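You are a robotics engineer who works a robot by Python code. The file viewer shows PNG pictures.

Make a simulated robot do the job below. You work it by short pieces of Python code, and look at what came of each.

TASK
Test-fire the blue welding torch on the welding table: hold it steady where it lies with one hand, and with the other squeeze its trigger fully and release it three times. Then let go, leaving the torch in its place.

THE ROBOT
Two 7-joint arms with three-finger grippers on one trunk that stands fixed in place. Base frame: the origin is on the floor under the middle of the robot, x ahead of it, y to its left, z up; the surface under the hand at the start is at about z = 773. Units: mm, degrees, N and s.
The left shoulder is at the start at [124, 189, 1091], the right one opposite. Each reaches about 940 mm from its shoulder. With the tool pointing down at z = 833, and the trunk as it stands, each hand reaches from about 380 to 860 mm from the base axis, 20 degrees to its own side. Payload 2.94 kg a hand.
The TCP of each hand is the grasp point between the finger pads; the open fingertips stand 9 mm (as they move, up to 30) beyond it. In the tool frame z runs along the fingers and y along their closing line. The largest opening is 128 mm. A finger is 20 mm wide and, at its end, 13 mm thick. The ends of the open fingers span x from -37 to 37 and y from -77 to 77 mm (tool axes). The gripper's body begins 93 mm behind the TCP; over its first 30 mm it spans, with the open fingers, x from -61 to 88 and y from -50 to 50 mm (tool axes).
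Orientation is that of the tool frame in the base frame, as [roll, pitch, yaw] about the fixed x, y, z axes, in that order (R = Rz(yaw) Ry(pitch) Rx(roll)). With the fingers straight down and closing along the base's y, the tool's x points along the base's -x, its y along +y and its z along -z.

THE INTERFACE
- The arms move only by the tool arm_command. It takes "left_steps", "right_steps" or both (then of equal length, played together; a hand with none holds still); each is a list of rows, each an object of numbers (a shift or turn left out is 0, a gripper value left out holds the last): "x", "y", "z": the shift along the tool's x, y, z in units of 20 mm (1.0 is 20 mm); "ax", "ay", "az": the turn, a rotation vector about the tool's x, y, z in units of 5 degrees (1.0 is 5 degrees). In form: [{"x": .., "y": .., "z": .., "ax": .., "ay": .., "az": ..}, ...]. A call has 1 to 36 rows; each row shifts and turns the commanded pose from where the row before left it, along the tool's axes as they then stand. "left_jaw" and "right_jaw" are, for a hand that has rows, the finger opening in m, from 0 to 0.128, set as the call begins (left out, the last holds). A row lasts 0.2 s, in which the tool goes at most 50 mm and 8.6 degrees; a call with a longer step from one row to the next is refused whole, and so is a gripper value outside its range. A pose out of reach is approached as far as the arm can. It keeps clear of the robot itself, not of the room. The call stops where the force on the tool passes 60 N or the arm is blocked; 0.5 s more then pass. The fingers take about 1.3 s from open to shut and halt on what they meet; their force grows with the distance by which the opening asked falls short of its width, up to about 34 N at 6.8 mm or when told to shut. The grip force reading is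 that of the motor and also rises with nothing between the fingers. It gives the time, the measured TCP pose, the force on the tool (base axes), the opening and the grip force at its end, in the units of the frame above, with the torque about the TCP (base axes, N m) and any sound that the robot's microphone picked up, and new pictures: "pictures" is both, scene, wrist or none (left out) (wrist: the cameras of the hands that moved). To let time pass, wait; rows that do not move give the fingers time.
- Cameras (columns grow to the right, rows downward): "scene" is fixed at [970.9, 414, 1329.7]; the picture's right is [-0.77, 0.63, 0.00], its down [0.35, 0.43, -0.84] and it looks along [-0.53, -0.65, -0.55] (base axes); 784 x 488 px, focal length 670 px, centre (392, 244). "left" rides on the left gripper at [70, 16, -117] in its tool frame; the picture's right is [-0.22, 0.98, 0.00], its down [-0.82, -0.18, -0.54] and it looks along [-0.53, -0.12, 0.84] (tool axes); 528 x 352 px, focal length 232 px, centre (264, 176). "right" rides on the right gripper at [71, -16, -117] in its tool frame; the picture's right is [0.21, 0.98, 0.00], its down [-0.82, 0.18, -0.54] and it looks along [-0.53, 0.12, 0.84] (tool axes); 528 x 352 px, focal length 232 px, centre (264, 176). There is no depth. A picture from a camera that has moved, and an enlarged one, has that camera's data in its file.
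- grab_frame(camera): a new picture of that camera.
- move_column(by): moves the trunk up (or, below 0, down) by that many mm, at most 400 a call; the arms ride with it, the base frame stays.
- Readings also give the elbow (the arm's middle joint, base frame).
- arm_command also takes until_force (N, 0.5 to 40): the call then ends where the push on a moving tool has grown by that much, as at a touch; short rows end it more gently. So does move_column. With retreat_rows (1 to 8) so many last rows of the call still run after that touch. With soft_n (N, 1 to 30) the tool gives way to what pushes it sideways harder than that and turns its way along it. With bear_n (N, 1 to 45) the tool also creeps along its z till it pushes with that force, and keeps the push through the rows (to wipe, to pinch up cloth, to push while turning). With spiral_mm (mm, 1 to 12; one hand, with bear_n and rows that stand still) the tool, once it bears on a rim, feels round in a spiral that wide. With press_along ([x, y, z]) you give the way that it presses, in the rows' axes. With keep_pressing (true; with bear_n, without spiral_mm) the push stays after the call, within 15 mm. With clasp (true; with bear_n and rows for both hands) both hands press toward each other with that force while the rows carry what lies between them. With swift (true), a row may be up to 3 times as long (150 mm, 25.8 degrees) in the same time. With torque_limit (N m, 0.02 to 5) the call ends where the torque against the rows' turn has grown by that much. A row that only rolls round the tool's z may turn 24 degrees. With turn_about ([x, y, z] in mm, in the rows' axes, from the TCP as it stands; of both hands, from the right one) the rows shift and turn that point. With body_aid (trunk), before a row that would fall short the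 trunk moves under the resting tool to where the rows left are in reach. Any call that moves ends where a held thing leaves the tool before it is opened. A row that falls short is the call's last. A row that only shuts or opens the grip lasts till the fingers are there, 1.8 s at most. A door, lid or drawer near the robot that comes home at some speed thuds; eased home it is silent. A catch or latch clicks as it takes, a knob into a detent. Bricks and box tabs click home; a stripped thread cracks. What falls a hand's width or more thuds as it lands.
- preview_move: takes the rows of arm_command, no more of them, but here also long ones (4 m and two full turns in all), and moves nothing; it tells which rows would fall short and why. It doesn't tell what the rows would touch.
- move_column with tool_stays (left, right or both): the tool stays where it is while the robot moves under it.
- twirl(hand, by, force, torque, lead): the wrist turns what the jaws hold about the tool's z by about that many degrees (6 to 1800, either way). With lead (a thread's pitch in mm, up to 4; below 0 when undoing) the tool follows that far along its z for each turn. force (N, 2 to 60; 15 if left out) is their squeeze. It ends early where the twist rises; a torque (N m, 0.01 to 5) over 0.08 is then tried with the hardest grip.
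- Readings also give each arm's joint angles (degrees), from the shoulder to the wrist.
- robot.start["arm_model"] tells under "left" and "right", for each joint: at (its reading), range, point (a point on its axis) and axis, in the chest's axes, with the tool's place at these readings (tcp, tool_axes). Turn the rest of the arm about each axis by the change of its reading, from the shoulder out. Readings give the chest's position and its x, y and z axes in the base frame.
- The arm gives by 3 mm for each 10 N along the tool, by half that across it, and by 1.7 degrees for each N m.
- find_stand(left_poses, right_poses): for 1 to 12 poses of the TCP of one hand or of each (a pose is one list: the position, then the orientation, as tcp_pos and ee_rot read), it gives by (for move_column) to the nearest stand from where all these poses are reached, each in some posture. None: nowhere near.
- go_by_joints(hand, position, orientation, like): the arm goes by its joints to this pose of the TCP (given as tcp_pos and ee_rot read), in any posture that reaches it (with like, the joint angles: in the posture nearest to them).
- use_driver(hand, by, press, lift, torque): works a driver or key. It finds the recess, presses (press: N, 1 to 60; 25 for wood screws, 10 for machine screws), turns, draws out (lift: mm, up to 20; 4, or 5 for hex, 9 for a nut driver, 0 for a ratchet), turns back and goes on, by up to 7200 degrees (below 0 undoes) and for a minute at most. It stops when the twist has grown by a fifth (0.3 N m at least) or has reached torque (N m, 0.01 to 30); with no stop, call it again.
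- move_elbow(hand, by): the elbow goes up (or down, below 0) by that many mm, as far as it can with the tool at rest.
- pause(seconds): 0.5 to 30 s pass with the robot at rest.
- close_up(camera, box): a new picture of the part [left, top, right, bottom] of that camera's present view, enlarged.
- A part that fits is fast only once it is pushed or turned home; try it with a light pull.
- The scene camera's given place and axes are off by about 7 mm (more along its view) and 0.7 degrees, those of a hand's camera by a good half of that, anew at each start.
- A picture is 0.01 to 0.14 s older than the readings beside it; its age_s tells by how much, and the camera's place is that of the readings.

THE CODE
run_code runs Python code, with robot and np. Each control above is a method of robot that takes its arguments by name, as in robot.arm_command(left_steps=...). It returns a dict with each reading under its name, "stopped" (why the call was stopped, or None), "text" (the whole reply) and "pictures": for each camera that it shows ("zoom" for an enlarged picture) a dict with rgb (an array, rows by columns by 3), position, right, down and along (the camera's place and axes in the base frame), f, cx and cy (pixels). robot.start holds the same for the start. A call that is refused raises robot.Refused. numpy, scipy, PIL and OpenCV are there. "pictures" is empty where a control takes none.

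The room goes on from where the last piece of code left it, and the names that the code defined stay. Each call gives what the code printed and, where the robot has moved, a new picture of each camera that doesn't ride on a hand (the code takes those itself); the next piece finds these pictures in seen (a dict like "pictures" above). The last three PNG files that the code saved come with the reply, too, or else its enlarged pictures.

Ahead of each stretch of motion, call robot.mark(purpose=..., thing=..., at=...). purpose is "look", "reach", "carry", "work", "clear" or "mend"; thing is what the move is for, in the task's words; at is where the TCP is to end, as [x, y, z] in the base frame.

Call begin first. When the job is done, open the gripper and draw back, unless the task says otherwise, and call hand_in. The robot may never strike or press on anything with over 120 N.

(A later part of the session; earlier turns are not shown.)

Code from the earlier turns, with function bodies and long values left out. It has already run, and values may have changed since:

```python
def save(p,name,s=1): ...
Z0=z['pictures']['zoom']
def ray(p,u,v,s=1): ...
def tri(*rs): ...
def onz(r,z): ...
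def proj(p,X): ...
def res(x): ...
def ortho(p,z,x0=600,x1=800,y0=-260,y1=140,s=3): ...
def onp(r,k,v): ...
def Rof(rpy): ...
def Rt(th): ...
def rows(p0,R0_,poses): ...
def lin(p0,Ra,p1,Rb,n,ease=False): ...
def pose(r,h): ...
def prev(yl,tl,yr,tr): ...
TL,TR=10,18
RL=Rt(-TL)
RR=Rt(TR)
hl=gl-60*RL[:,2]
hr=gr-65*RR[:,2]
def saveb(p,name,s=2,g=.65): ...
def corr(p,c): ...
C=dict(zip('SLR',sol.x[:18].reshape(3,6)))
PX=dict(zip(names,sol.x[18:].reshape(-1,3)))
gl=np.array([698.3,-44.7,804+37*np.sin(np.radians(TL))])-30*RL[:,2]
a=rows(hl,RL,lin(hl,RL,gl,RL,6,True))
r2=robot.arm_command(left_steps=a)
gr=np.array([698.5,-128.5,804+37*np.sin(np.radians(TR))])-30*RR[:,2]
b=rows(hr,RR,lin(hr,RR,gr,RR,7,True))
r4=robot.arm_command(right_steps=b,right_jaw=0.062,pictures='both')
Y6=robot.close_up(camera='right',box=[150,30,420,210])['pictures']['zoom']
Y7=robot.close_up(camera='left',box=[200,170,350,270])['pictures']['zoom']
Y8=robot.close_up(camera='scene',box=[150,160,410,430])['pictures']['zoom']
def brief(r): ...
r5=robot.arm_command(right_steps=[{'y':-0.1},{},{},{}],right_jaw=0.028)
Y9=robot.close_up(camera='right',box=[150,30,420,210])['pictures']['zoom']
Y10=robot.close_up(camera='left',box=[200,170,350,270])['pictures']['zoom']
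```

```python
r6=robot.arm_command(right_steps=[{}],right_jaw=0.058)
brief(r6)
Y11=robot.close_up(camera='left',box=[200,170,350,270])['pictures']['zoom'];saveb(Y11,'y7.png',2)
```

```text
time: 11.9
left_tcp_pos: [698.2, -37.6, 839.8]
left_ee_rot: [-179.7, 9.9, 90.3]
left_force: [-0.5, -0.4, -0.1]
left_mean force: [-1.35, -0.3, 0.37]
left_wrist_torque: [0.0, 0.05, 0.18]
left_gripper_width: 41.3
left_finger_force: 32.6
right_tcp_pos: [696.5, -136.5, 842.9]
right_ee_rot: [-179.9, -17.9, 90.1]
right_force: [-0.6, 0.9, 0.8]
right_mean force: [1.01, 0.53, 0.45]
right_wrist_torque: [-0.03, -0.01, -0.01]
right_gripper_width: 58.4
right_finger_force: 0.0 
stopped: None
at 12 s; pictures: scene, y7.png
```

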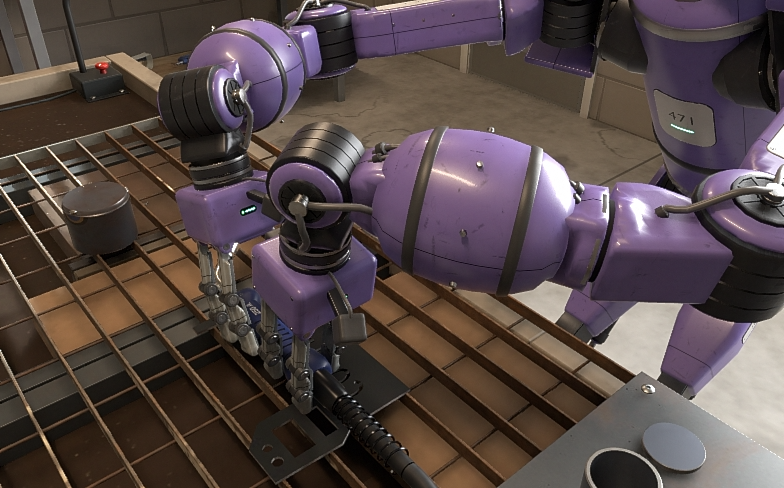

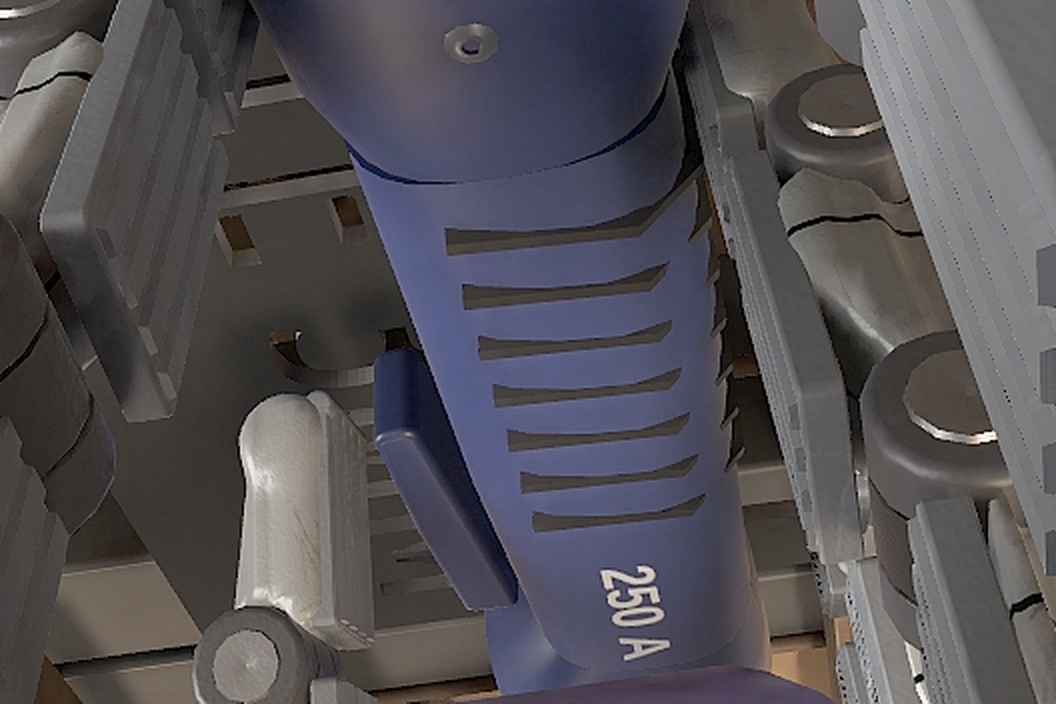

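```python
ims=[]
for i in (2,3):
    r=robot.arm_command(right_steps=[{},{},{},{}],right_jaw=0.028);brief(r)
    ims.append(robot.close_up(camera='left',box=[200,170,350,270])['pictures']['zoom']['rgb'])
    ok=r['stopped'] is None and r['right_gripper_width']<42 and r['right_finger_force']>28
    if not ok: break
    r=robot.arm_command(right_steps=[{}],right_jaw=0.058);brief(r)
    ims.append(robot.close_up(camera='left',box=[200,170,350,270])['pictures']['zoom']['rgb'])
r7=r
while len(ims)<4:ims.append(np.zeros_like(ims[0]))
saveb({'rgb':np.vstack([np.hstack(ims[:2]),np.hstack(ims[2:])])},'cyc.png',1.3)
```

```text
time: 13.3
left_tcp_pos: [697.7, -38.1, 839.8]
left_ee_rot: [-179.7, 9.8, 90.5]
left_force: [-3.7, -0.6, 0.0]
left_mean force: [-1.49, -0.25, -0.04]
left_wrist_torque: [0.05, -0.07, 0.32]
left_gripper_width: 41.3
left_finger_force: 32.3
right_tcp_pos: [698.4, -136.2, 843.9]
right_ee_rot: [-180.0, -18.1, 89.1]
right_force: [2.0, 1.8, -0.8]
right_mean force: [1.37, 1.23, 0.11]
right_wrist_torque: [0.04, 0.11, -0.51]
right_gripper_width: 40.5
right_finger_force: 34.0
heard: click 
stopped: None 

time: 14.8
left_tcp_pos: [698.2, -38.0, 839.8]
left_ee_rot: [-179.8, 9.9, 90.2]
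left_force: [-1.3, -0.3, 1.1]
left_mean force: [-1.08, -1.14, -0.33]
left_wrist_torque: [0.08, 0.04, 0.05]
left_gripper_width: 41.3
left_finger_force: 32.3
right_tcp_pos: [697.4, -135.8, 842.8]
right_ee_rot: [-180.0, -18.1, 90.1]
right_force: [-0.4, 0.3, 0.6]
right_mean force: [0.76, 0.92, -0.14]
right_wrist_torque: [0.0, -0.03, -0.01]
right_gripper_width: 58.3
right_finger_force: 0.1 
stopped: None 

time: 16.2
left_tcp_pos: [697.7, -38.2, 839.8]
left_ee_rot: [-179.6, 9.9, 90.5]
left_force: [-1.1, -1.9, -0.4]
left_mean force: [-1.47, -1.25, -0.04]
left_wrist_torque: [0.04, 0.12, 0.34]
left_gripper_width: 41.3
left_finger_force: 32.7
right_tcp_pos: [697.3, -138.0, 843.7]
right_ee_rot: [-179.9, -18.1, 89.2]
right_force: [2.4, 2.2, -0.1]
right_mean force: [1.13, 0.85, -0.13]
right_wrist_torque: [-0.01, -0.02, -0.53]
right_gripper_width: 40.8
right_finger_force: 33.9
heard: click 
stopped: None 

time: 17.7
left_tcp_pos: [698.2, -37.9, 839.8]
left_ee_rot: [-179.7, 9.8, 90.4]
left_force: [0.1, -0.2, 0.6]
left_mean force: [-1.4, -1.22, -0.04]
left_wrist_torque: [0.0, 0.06, 0.15]
left_gripper_width: 41.3
left_finger_force: 32.4
right_tcp_pos: [696.7, -137.6, 843.7]
right_ee_rot: [-180.0, -17.9, 89.9]
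right_force: [0.8, -0.1, -0.4]
right_mean force: [0.61, 1.24, 0.02]
right_wrist_torque: [0.03, 0.0, 0.02]
right_gripper_width: 58.6
right_finger_force: 0.1 
stopped: None
at 18 s; pictures: scene, cyc.png
```

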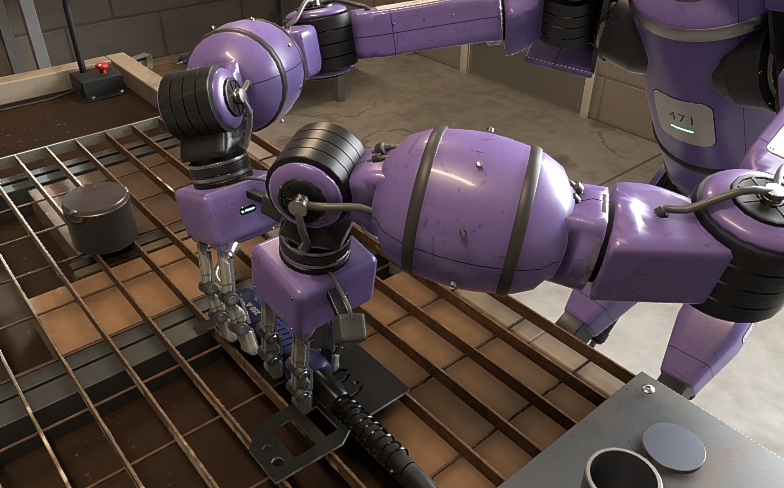

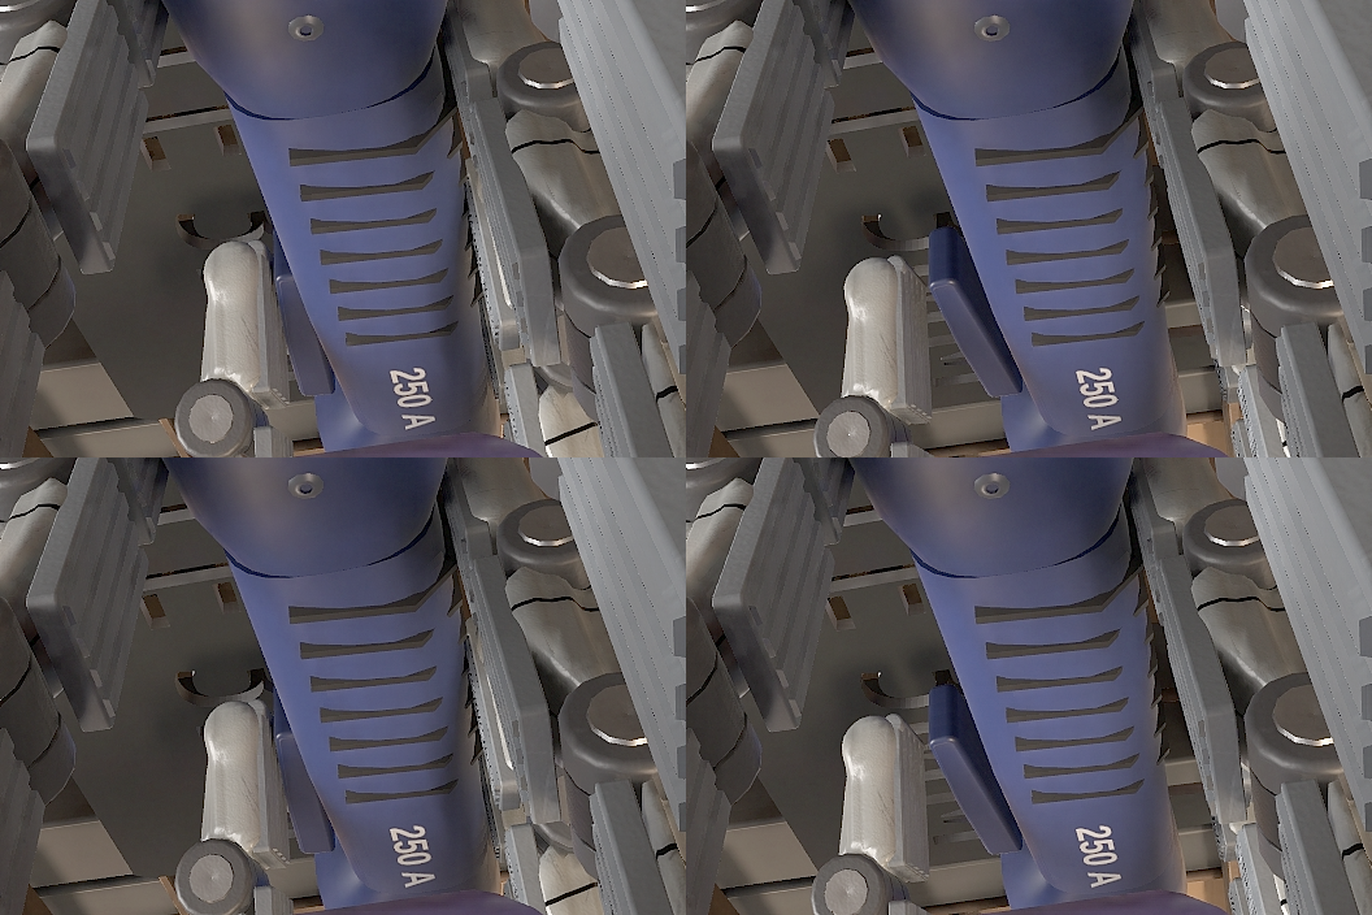

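```python
el=gl-150*RL[:,2];er=gr-150*RR[:,2]
a=rows(gl,RL,lin(gl,RL,el,RL,8,True));b=rows(gr,RR,lin(gr,RR,er,RR,8,True))
pv=robot.preview_move(left_steps=a,right_steps=b)['text'];print(pv)
assert 'every row' in pv
robot.mark(purpose='clear',thing='blue welding torch',at=[float(v) for v in el])
r8=robot.arm_command(left_steps=[{}],left_jaw=0.064);brief(r8)
assert r8['left_gripper_width']>58
r9=robot.arm_command(left_steps=a,right_steps=b,left_jaw=0.128,right_jaw=0.128);brief(r9)
E0=robot.close_up(camera='scene',box=[180,210,420,420])['pictures']['zoom']
save({'rgb':np.hstack([Z0['rgb'],E0['rgb']])},'end.png')
E1=robot.grab_frame(camera='right')['pictures']['right'];saveb(E1,'e1.png',2)
print(proj(corr(E1,C['R']),PX['fs'])*2,proj(corr(E1,C['R']),PX['rs'])*2,proj(corr(E1,C['R']),PX['wire'])*2)
```

```text
every row is in reach
time: 18.7
left_tcp_pos: [698.2, -37.9, 839.8]
left_ee_rot: [-179.8, 9.8, 89.8]
left_force: [-1.2, -0.5, -0.6]
left_mean force: [0.08, -0.22, 0.23]
left_wrist_torque: [0.02, -0.02, 0.0]
left_gripper_width: 63.3
left_finger_force: 0.0
right_tcp_pos: [696.8, -137.4, 843.8]
right_ee_rot: [-179.9, -18.1, 90.0]
right_force: [-0.2, 0.3, 0.0]
right_mean force: [0.01, 0.05, -0.03]
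right_wrist_torque: [-0.02, -0.04, -0.02]
right_gripper_width: 58.6
right_finger_force: 0.1 
stopped: None 

time: 20.8
left_tcp_pos: [698.3, -14.6, 987.7]
left_ee_rot: [179.9, 10.1, 89.7]
left_force: [0.4, -0.3, -0.3]
left_wrist_torque: [0.04, 0.0, 0.0]
left_gripper_width: 128.1
left_finger_force: 0.0
right_tcp_pos: [694.5, -184.0, 986.9]
right_ee_rot: [179.9, -18.1, 90.0]
right_force: [0.5, -0.1, -0.5]
right_wrist_torque: [0.0, 0.01, 0.0]
right_gripper_width: 127.8
right_finger_force: 0.1 
stopped: None 

[518.4 278.2] [569.9  20.9] [362.1 468.8]
at 21 s; pictures: scene, end.png, e1.png
```

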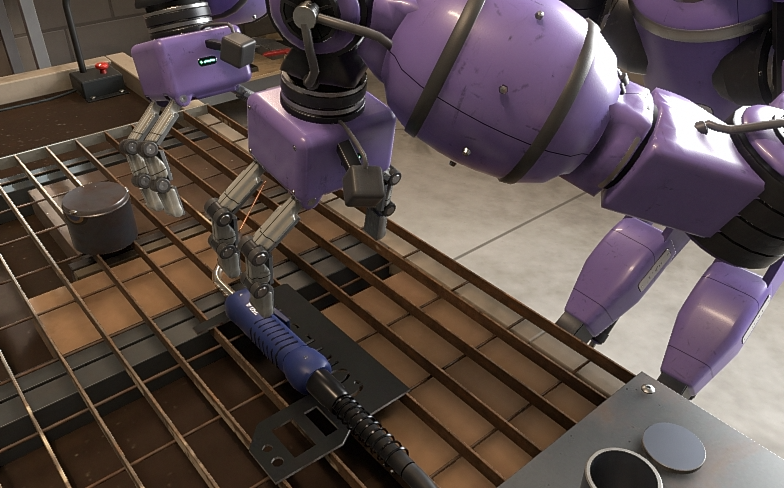

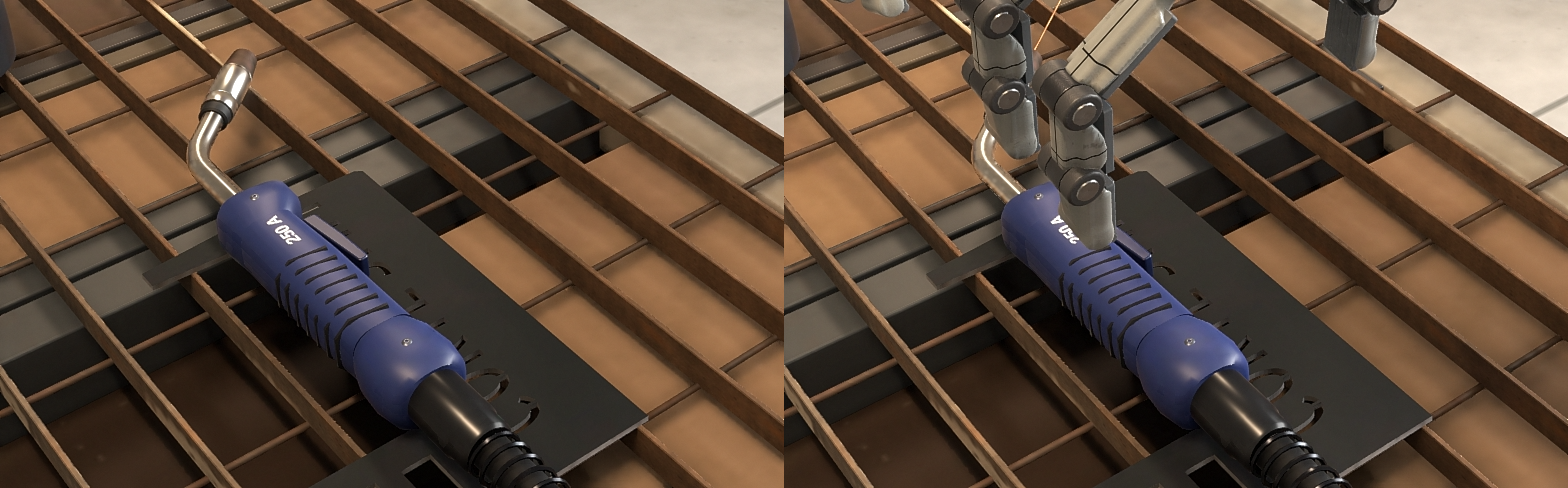

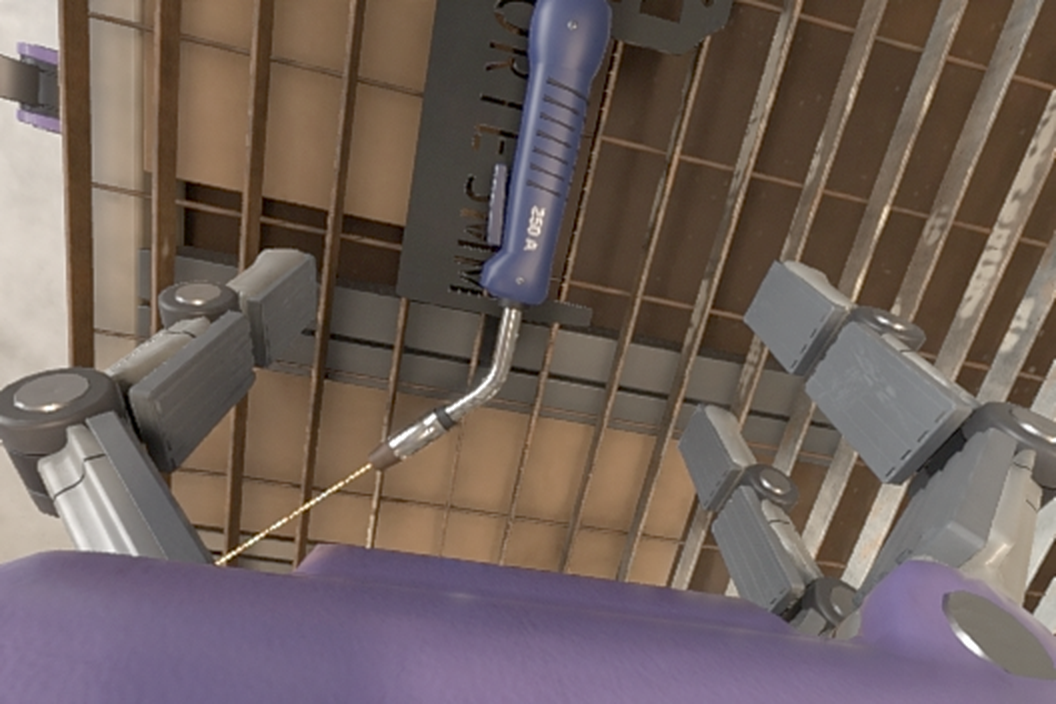

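Request:
hand_in()

```text
Handed in.
```

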